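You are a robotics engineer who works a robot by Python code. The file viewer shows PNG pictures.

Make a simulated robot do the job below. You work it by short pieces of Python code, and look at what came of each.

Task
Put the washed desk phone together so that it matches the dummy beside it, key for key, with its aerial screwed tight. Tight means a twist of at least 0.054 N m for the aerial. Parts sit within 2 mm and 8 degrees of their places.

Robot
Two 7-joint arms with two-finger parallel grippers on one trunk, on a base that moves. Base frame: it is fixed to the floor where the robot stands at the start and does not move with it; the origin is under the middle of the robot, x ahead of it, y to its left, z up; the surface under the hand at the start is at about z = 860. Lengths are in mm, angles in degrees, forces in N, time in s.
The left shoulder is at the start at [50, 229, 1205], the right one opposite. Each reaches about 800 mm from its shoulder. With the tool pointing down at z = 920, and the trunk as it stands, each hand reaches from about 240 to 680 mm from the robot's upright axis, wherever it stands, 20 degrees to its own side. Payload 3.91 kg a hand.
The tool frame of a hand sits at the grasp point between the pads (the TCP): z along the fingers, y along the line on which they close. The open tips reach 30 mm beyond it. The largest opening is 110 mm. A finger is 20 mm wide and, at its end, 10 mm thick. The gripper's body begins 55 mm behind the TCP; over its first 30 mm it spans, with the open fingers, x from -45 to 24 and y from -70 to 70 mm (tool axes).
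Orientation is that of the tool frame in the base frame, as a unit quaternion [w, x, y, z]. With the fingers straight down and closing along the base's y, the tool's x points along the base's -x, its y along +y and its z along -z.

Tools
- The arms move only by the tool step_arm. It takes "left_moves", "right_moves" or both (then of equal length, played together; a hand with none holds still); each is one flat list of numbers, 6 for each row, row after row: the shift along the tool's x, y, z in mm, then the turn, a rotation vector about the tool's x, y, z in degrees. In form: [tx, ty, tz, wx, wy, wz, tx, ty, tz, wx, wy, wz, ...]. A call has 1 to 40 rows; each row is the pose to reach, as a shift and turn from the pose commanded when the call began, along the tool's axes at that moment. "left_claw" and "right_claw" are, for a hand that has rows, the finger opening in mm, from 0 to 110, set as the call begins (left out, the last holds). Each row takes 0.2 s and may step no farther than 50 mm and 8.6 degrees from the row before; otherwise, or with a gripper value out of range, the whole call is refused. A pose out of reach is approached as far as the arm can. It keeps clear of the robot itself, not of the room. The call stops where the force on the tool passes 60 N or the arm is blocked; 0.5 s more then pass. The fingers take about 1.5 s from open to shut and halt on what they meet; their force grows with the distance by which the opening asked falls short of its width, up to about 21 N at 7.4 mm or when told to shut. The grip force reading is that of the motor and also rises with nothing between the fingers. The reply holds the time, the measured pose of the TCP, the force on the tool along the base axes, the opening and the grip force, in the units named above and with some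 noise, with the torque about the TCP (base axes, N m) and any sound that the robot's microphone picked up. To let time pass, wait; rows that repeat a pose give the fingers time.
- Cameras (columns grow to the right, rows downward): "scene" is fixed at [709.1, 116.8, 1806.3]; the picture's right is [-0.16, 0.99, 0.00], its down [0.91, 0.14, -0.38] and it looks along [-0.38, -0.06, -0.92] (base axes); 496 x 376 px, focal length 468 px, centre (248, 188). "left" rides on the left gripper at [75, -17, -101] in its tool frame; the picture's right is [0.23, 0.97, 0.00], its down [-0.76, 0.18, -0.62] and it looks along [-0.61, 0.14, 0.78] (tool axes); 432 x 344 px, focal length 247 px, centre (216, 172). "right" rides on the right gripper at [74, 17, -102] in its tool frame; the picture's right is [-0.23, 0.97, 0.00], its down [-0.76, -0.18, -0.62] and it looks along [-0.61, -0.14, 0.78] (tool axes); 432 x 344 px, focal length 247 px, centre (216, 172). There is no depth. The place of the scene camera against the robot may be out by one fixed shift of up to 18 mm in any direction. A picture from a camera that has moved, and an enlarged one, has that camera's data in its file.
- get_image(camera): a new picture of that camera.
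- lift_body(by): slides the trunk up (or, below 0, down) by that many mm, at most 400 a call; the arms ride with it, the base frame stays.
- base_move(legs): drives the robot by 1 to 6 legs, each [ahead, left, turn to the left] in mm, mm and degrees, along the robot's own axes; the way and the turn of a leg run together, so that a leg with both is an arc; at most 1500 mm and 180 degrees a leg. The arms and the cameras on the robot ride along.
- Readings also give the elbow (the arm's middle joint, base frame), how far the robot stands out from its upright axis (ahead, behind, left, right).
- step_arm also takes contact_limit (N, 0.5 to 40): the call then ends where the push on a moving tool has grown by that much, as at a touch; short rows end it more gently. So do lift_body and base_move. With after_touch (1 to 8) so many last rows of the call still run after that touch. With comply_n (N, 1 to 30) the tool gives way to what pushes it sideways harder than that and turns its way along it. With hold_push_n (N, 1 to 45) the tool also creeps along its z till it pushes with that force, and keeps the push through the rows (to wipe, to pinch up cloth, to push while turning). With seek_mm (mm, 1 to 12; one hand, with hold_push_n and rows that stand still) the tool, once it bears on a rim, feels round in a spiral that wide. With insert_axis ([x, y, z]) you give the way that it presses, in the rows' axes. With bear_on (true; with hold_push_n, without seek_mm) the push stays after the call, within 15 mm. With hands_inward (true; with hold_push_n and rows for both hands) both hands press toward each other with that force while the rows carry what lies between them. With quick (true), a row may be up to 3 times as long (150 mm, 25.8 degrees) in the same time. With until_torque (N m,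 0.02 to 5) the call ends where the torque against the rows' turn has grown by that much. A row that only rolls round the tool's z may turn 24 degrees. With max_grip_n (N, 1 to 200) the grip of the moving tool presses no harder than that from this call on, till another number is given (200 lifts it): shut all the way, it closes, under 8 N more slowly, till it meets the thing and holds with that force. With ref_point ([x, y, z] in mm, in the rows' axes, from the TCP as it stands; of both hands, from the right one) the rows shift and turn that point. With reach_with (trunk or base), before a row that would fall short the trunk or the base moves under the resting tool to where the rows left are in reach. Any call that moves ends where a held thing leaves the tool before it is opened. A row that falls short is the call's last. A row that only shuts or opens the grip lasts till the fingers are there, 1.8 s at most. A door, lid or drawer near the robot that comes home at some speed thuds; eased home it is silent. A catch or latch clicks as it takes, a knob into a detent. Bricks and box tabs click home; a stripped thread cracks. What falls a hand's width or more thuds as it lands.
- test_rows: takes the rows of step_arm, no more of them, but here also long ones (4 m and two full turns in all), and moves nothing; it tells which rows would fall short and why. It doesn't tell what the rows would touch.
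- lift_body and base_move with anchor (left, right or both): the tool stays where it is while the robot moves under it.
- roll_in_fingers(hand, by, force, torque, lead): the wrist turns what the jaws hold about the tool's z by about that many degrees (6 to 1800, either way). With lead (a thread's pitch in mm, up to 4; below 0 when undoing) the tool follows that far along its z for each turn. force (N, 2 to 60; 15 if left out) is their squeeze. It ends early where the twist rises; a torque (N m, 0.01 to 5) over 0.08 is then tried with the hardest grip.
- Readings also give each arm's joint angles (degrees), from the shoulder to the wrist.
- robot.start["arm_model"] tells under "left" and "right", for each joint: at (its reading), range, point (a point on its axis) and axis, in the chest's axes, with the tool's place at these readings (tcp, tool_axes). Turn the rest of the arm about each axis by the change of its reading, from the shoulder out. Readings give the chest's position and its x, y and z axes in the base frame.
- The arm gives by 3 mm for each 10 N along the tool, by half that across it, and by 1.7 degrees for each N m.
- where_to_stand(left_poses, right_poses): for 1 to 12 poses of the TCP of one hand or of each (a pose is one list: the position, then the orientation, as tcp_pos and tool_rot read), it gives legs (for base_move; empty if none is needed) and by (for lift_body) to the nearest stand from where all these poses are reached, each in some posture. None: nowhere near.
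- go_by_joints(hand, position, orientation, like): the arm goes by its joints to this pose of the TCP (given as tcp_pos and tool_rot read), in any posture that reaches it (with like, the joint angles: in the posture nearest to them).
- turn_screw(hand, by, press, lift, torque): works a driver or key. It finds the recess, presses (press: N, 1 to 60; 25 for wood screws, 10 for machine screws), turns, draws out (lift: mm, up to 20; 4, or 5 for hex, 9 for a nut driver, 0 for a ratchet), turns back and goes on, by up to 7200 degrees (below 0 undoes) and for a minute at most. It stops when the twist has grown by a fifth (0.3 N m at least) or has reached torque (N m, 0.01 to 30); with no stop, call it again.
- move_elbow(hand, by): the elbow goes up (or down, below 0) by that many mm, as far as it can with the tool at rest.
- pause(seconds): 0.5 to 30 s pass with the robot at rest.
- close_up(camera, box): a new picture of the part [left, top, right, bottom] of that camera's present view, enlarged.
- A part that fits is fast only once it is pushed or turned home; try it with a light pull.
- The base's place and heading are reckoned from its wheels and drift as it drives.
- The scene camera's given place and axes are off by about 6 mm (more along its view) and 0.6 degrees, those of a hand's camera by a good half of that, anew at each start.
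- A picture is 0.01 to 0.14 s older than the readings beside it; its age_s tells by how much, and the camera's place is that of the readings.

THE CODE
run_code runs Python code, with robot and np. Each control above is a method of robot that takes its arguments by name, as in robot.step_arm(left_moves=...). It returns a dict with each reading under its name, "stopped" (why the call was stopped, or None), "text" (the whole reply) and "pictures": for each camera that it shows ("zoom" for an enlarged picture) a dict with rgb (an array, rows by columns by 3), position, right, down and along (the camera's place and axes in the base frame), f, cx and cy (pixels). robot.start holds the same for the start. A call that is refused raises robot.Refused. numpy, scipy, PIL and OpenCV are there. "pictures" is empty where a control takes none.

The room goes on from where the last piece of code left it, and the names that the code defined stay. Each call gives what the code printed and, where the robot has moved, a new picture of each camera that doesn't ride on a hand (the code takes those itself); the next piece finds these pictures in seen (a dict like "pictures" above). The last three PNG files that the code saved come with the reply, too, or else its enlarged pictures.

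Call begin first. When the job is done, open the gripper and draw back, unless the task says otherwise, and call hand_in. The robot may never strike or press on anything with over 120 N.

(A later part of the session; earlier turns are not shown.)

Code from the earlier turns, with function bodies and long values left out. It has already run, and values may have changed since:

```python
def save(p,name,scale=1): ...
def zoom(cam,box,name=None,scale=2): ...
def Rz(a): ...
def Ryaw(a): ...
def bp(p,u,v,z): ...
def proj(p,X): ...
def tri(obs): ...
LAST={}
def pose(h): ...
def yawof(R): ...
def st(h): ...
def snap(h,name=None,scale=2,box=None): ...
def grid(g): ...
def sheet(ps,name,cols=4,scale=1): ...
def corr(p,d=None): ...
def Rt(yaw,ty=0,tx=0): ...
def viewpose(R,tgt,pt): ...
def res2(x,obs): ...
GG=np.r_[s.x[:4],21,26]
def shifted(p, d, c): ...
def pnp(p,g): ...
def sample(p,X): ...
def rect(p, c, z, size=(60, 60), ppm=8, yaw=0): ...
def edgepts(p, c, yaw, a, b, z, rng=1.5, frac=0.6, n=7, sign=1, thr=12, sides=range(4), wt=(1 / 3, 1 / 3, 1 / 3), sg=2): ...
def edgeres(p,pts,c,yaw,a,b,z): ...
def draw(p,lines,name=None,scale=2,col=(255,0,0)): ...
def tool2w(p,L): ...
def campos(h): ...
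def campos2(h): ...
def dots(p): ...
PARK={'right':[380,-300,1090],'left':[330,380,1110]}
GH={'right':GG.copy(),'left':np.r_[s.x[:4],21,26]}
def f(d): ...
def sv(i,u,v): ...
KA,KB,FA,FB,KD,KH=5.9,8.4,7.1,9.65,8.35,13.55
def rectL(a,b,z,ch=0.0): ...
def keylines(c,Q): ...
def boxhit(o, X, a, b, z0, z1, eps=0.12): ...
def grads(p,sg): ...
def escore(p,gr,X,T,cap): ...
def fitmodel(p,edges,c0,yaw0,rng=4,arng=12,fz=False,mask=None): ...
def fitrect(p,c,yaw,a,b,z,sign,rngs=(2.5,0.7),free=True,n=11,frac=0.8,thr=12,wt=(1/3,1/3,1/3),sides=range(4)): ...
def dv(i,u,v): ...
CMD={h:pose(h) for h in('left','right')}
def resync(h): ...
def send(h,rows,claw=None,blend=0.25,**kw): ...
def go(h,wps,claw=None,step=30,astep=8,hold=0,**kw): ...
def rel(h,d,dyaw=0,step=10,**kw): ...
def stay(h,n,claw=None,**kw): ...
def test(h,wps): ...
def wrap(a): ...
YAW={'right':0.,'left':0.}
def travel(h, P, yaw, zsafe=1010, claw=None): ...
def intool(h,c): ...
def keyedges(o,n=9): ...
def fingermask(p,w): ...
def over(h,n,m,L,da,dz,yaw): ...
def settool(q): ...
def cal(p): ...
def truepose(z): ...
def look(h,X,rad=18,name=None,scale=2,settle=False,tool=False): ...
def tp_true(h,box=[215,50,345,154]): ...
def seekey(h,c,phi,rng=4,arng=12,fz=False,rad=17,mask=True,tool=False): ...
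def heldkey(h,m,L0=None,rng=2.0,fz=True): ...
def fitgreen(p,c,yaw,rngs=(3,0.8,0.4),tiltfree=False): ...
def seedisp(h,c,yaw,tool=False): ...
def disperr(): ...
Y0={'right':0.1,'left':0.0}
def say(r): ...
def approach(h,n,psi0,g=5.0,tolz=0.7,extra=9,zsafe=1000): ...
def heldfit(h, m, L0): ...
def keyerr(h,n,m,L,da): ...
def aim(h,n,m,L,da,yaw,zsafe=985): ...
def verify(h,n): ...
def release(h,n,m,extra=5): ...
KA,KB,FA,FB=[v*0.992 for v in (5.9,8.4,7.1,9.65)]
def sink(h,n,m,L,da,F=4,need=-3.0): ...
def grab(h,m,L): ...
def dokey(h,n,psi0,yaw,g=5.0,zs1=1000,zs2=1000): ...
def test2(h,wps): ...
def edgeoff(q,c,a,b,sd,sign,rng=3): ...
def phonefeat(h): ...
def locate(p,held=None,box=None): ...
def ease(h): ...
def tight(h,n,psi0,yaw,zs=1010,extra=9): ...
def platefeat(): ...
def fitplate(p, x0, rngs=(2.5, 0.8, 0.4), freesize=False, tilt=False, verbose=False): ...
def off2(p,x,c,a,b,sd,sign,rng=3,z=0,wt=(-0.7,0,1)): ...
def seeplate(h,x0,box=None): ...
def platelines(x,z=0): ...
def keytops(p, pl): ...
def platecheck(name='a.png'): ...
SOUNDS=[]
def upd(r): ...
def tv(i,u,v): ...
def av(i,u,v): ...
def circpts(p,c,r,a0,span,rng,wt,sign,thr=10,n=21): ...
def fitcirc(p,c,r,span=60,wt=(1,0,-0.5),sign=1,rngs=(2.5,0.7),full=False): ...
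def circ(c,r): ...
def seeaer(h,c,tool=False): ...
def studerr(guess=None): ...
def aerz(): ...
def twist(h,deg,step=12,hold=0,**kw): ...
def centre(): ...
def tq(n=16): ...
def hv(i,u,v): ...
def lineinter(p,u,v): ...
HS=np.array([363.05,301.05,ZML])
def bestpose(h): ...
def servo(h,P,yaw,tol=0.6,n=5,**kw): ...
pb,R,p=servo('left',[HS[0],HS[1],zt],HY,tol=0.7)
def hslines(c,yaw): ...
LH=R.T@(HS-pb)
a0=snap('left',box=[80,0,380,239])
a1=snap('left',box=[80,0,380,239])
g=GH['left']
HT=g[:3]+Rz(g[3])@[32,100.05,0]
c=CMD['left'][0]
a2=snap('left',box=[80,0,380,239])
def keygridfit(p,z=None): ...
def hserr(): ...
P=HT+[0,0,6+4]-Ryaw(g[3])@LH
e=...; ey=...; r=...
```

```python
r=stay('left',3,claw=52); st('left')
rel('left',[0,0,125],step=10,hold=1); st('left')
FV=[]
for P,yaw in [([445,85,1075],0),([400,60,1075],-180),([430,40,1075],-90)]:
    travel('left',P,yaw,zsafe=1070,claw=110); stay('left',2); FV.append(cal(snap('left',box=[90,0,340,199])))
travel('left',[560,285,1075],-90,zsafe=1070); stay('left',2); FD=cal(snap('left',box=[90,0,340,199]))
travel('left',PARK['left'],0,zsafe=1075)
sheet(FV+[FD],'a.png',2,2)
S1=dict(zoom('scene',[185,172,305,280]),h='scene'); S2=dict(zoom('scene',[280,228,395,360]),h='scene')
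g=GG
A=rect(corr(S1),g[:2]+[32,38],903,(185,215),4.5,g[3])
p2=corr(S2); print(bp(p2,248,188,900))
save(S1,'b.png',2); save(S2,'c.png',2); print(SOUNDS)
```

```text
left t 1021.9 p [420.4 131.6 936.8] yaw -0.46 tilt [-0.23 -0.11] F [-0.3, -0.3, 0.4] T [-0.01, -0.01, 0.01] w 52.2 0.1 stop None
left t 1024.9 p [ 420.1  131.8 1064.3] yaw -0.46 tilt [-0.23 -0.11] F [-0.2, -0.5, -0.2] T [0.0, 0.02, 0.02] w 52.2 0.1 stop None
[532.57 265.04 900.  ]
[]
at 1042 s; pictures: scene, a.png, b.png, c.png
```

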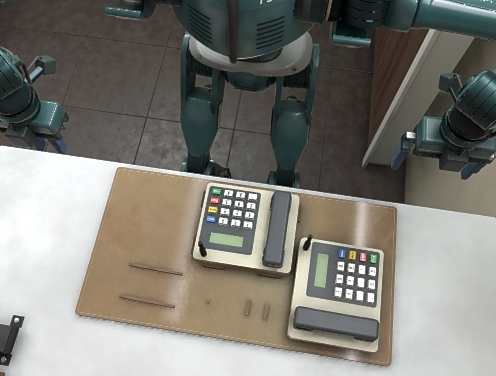

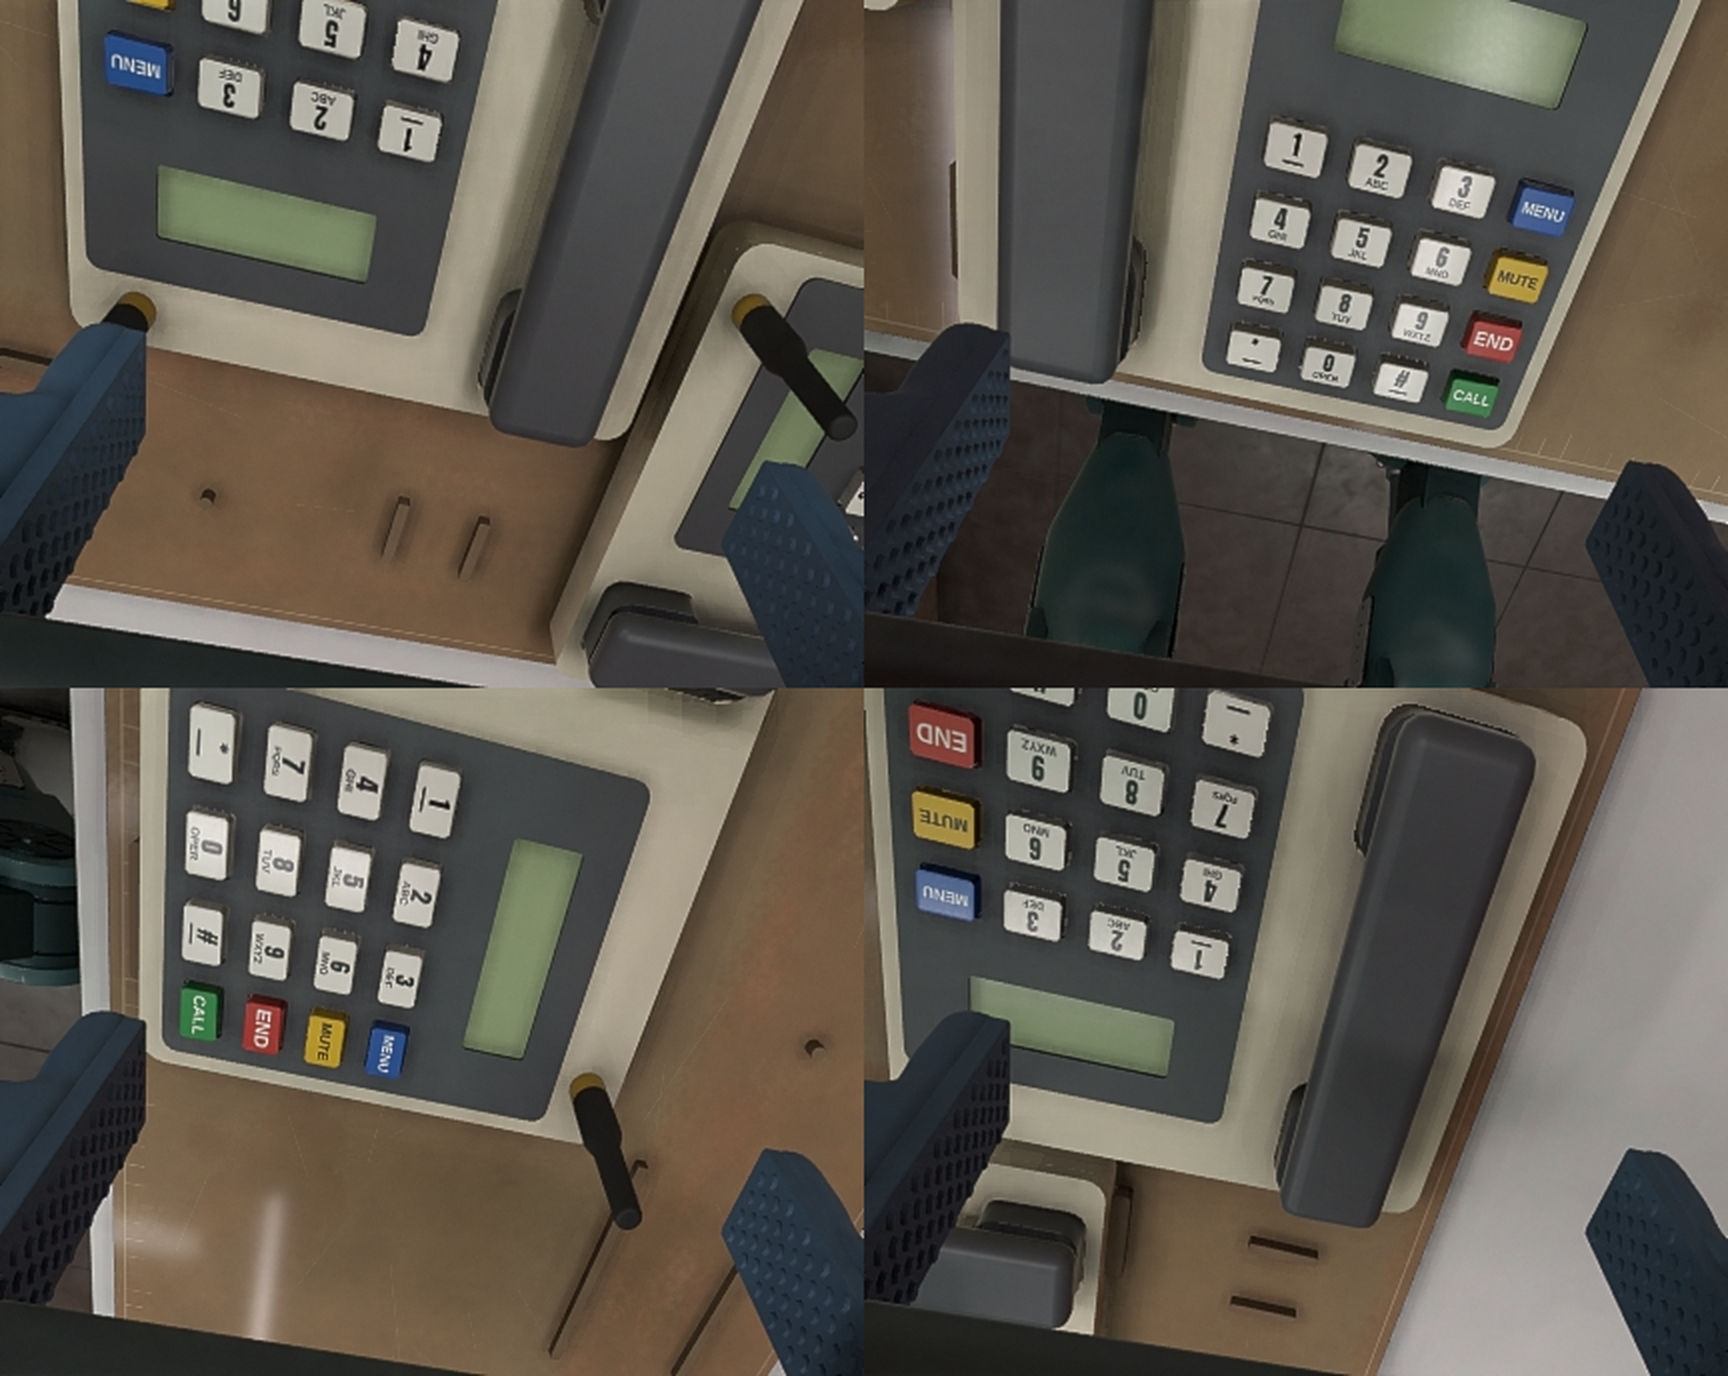

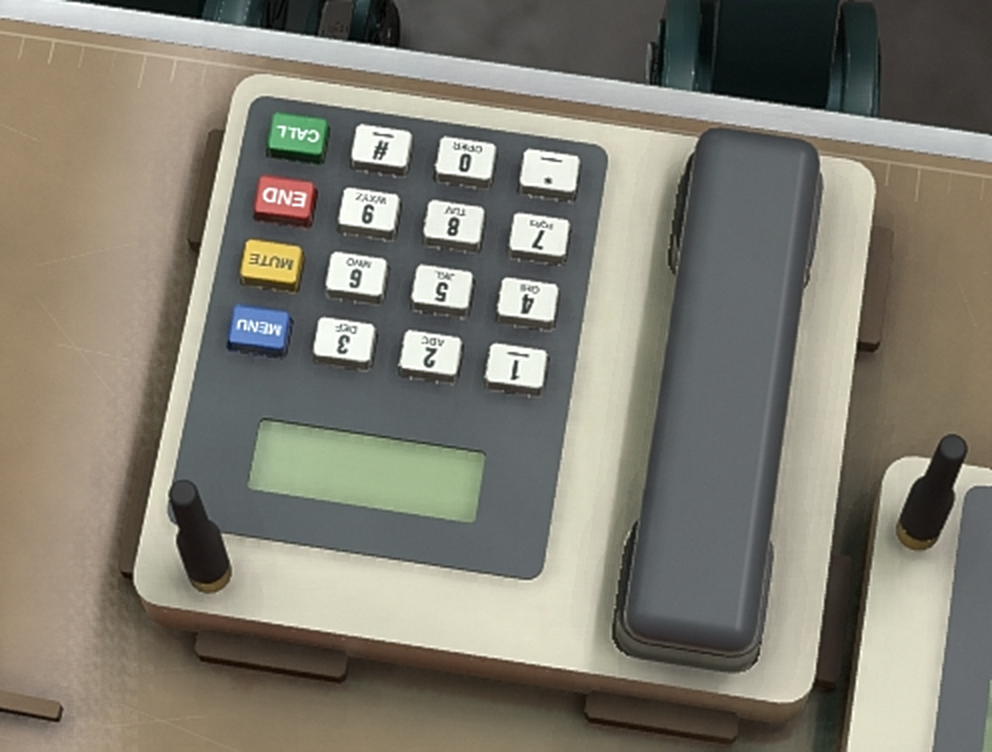

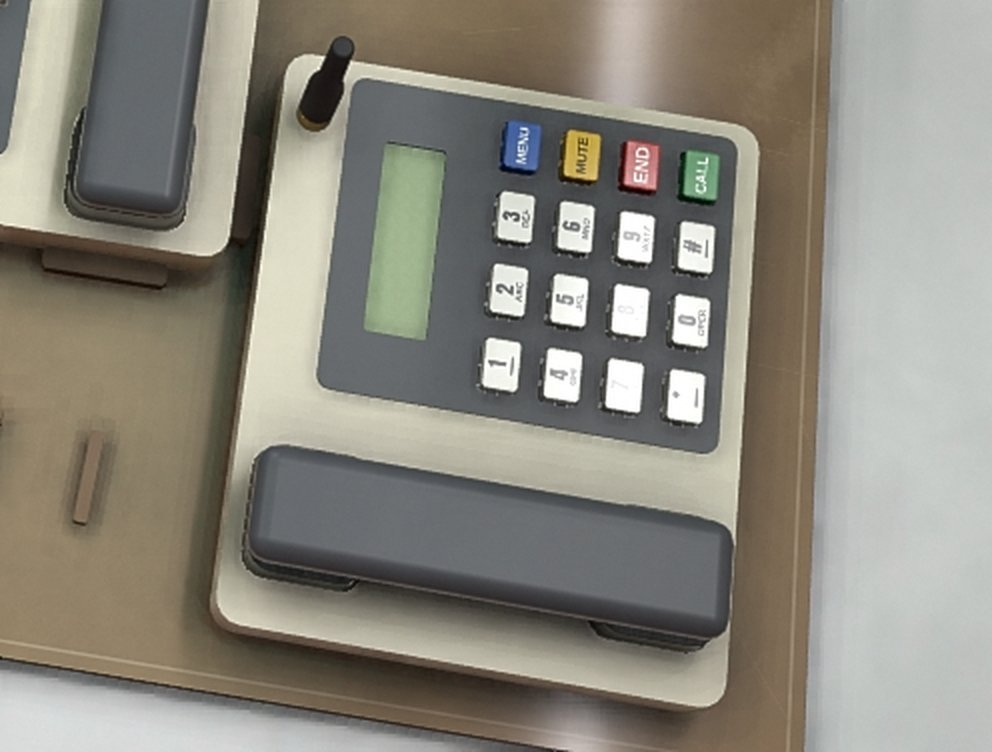

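```python
s1=corr(S1)
print('aerial tip',tri([(FV[2],628/2,(1217-688)/2),(s1,183/2,491/2)]),'dummy',tri([(FV[0],840/2,427/2),(s1,952/2,445/2)]))
travel('left',[420,235,1075],-90,zsafe=1075); stay('left',2); ims=[]
p=cal(snap('left',box=[110,20,330,195])); q=p
for sx in (90,-26):
    c=GH['left'][:3]+Rz(GH['left'][3])@[sx,121,8]; z_=look('left',c,rad=25)
    Q=Rz(GH['left'][3]); o=GH['left'][:3]+Q@[sx,100.05,0]
    ims.append(z_['rgb'])
    # height of the cup's top edge on the near wall
    t=np.arange(2,26,0.25); X=np.array([o+Q@[0,21,k] for k in t]); I=sample(z_,X).mean(1); print(sx,[(float(t[k]),int(I[k])) for k in range(0,len(t),4)])
sheet(ims,'a.png',2,2)
travel('left',PARK['left'],0,zsafe=1075,claw=110); stay('right',6,claw=110); r=upd(robot.pause(seconds=2)); st('left'); st('right'); print(SOUNDS)
```

```text
aerial tip (array([493.42,  -9.55, 980.23]), [0.5078000892265759, 0.5078000892265563]) dummy (array([448.89, 192.78, 982.32]), [0.19510715571400047, 0.19510715571401757])
90 [(2.0, 66), (3.0, 64), (4.0, 59), (5.0, 57), (6.0, 30), (7.0, 18), (8.0, 21), (9.0, 24), (10.0, 26), (11.0, 30), (12.0, 32), (13.0, 33), (14.0, 35), (15.0, 37), (16.0, 36), (17.0, 37), (18.0, 38), (19.0, 36), (20.0, 37), (21.0, 36), (22.0, 23), (23.0, 22), (24.0, 23), (25.0, 24)]
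-26 [(2.0, 96), (3.0, 92), (4.0, 90), (5.0, 88), (6.0, 39), (7.0, 28), (8.0, 32), (9.0, 34), (10.0, 38), (11.0, 42), (12.0, 45), (13.0, 47), (14.0, 48), (15.0, 49), (16.0, 49), (17.0, 50), (18.0, 50), (19.0, 50), (20.0, 53), (21.0, 36), (22.0, 35), (23.0, 36), (24.0, 34), (25.0, 35)]
left t 1052.0 p [ 328.6  381.9 1110.7] yaw 0.00 tilt [-0.34  0.  ] F [-0.5, -0.3, -0.6] T [-0.01, -0.05, 0.02] w 110.2 0.0 stop None
right t 1052.0 p [ 381.9 -298.8 1090.2] yaw 0.11 tilt [-0.23 -0.11] F [-0.3, -1.0, 0.2] T [-0.01, 0.03, -0.01] w 110.1 0.0 stop None
[]
at 1052 s; pictures: scene, a.png
```

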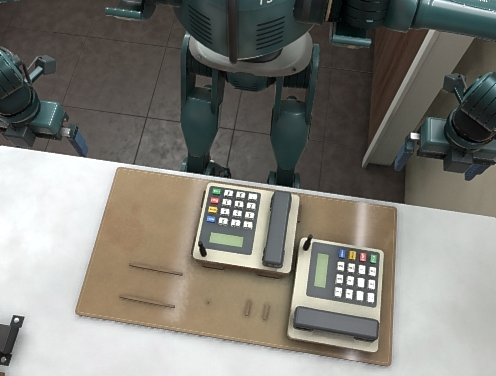

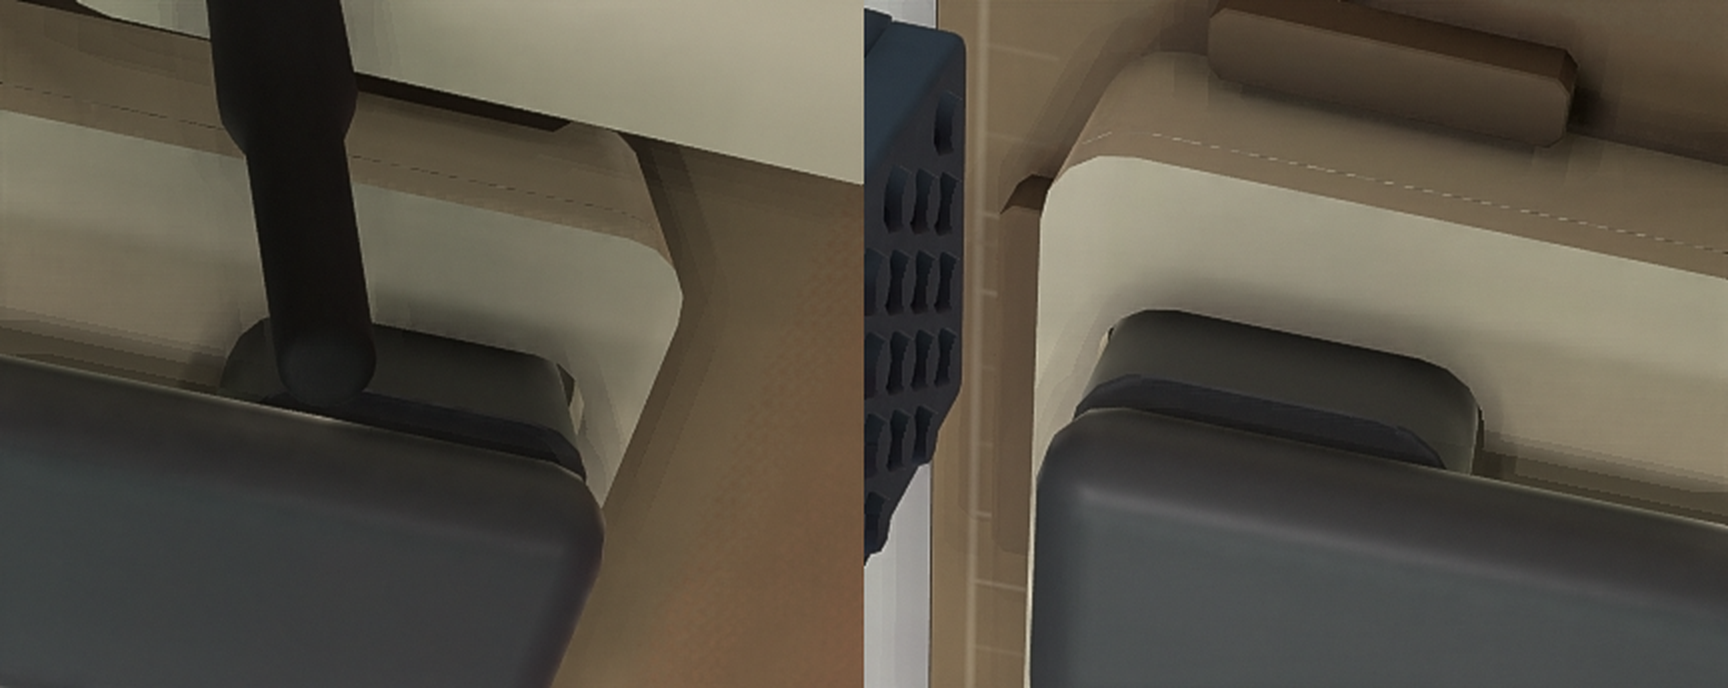

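Request:
hand_in()

```text
Handed in.
```

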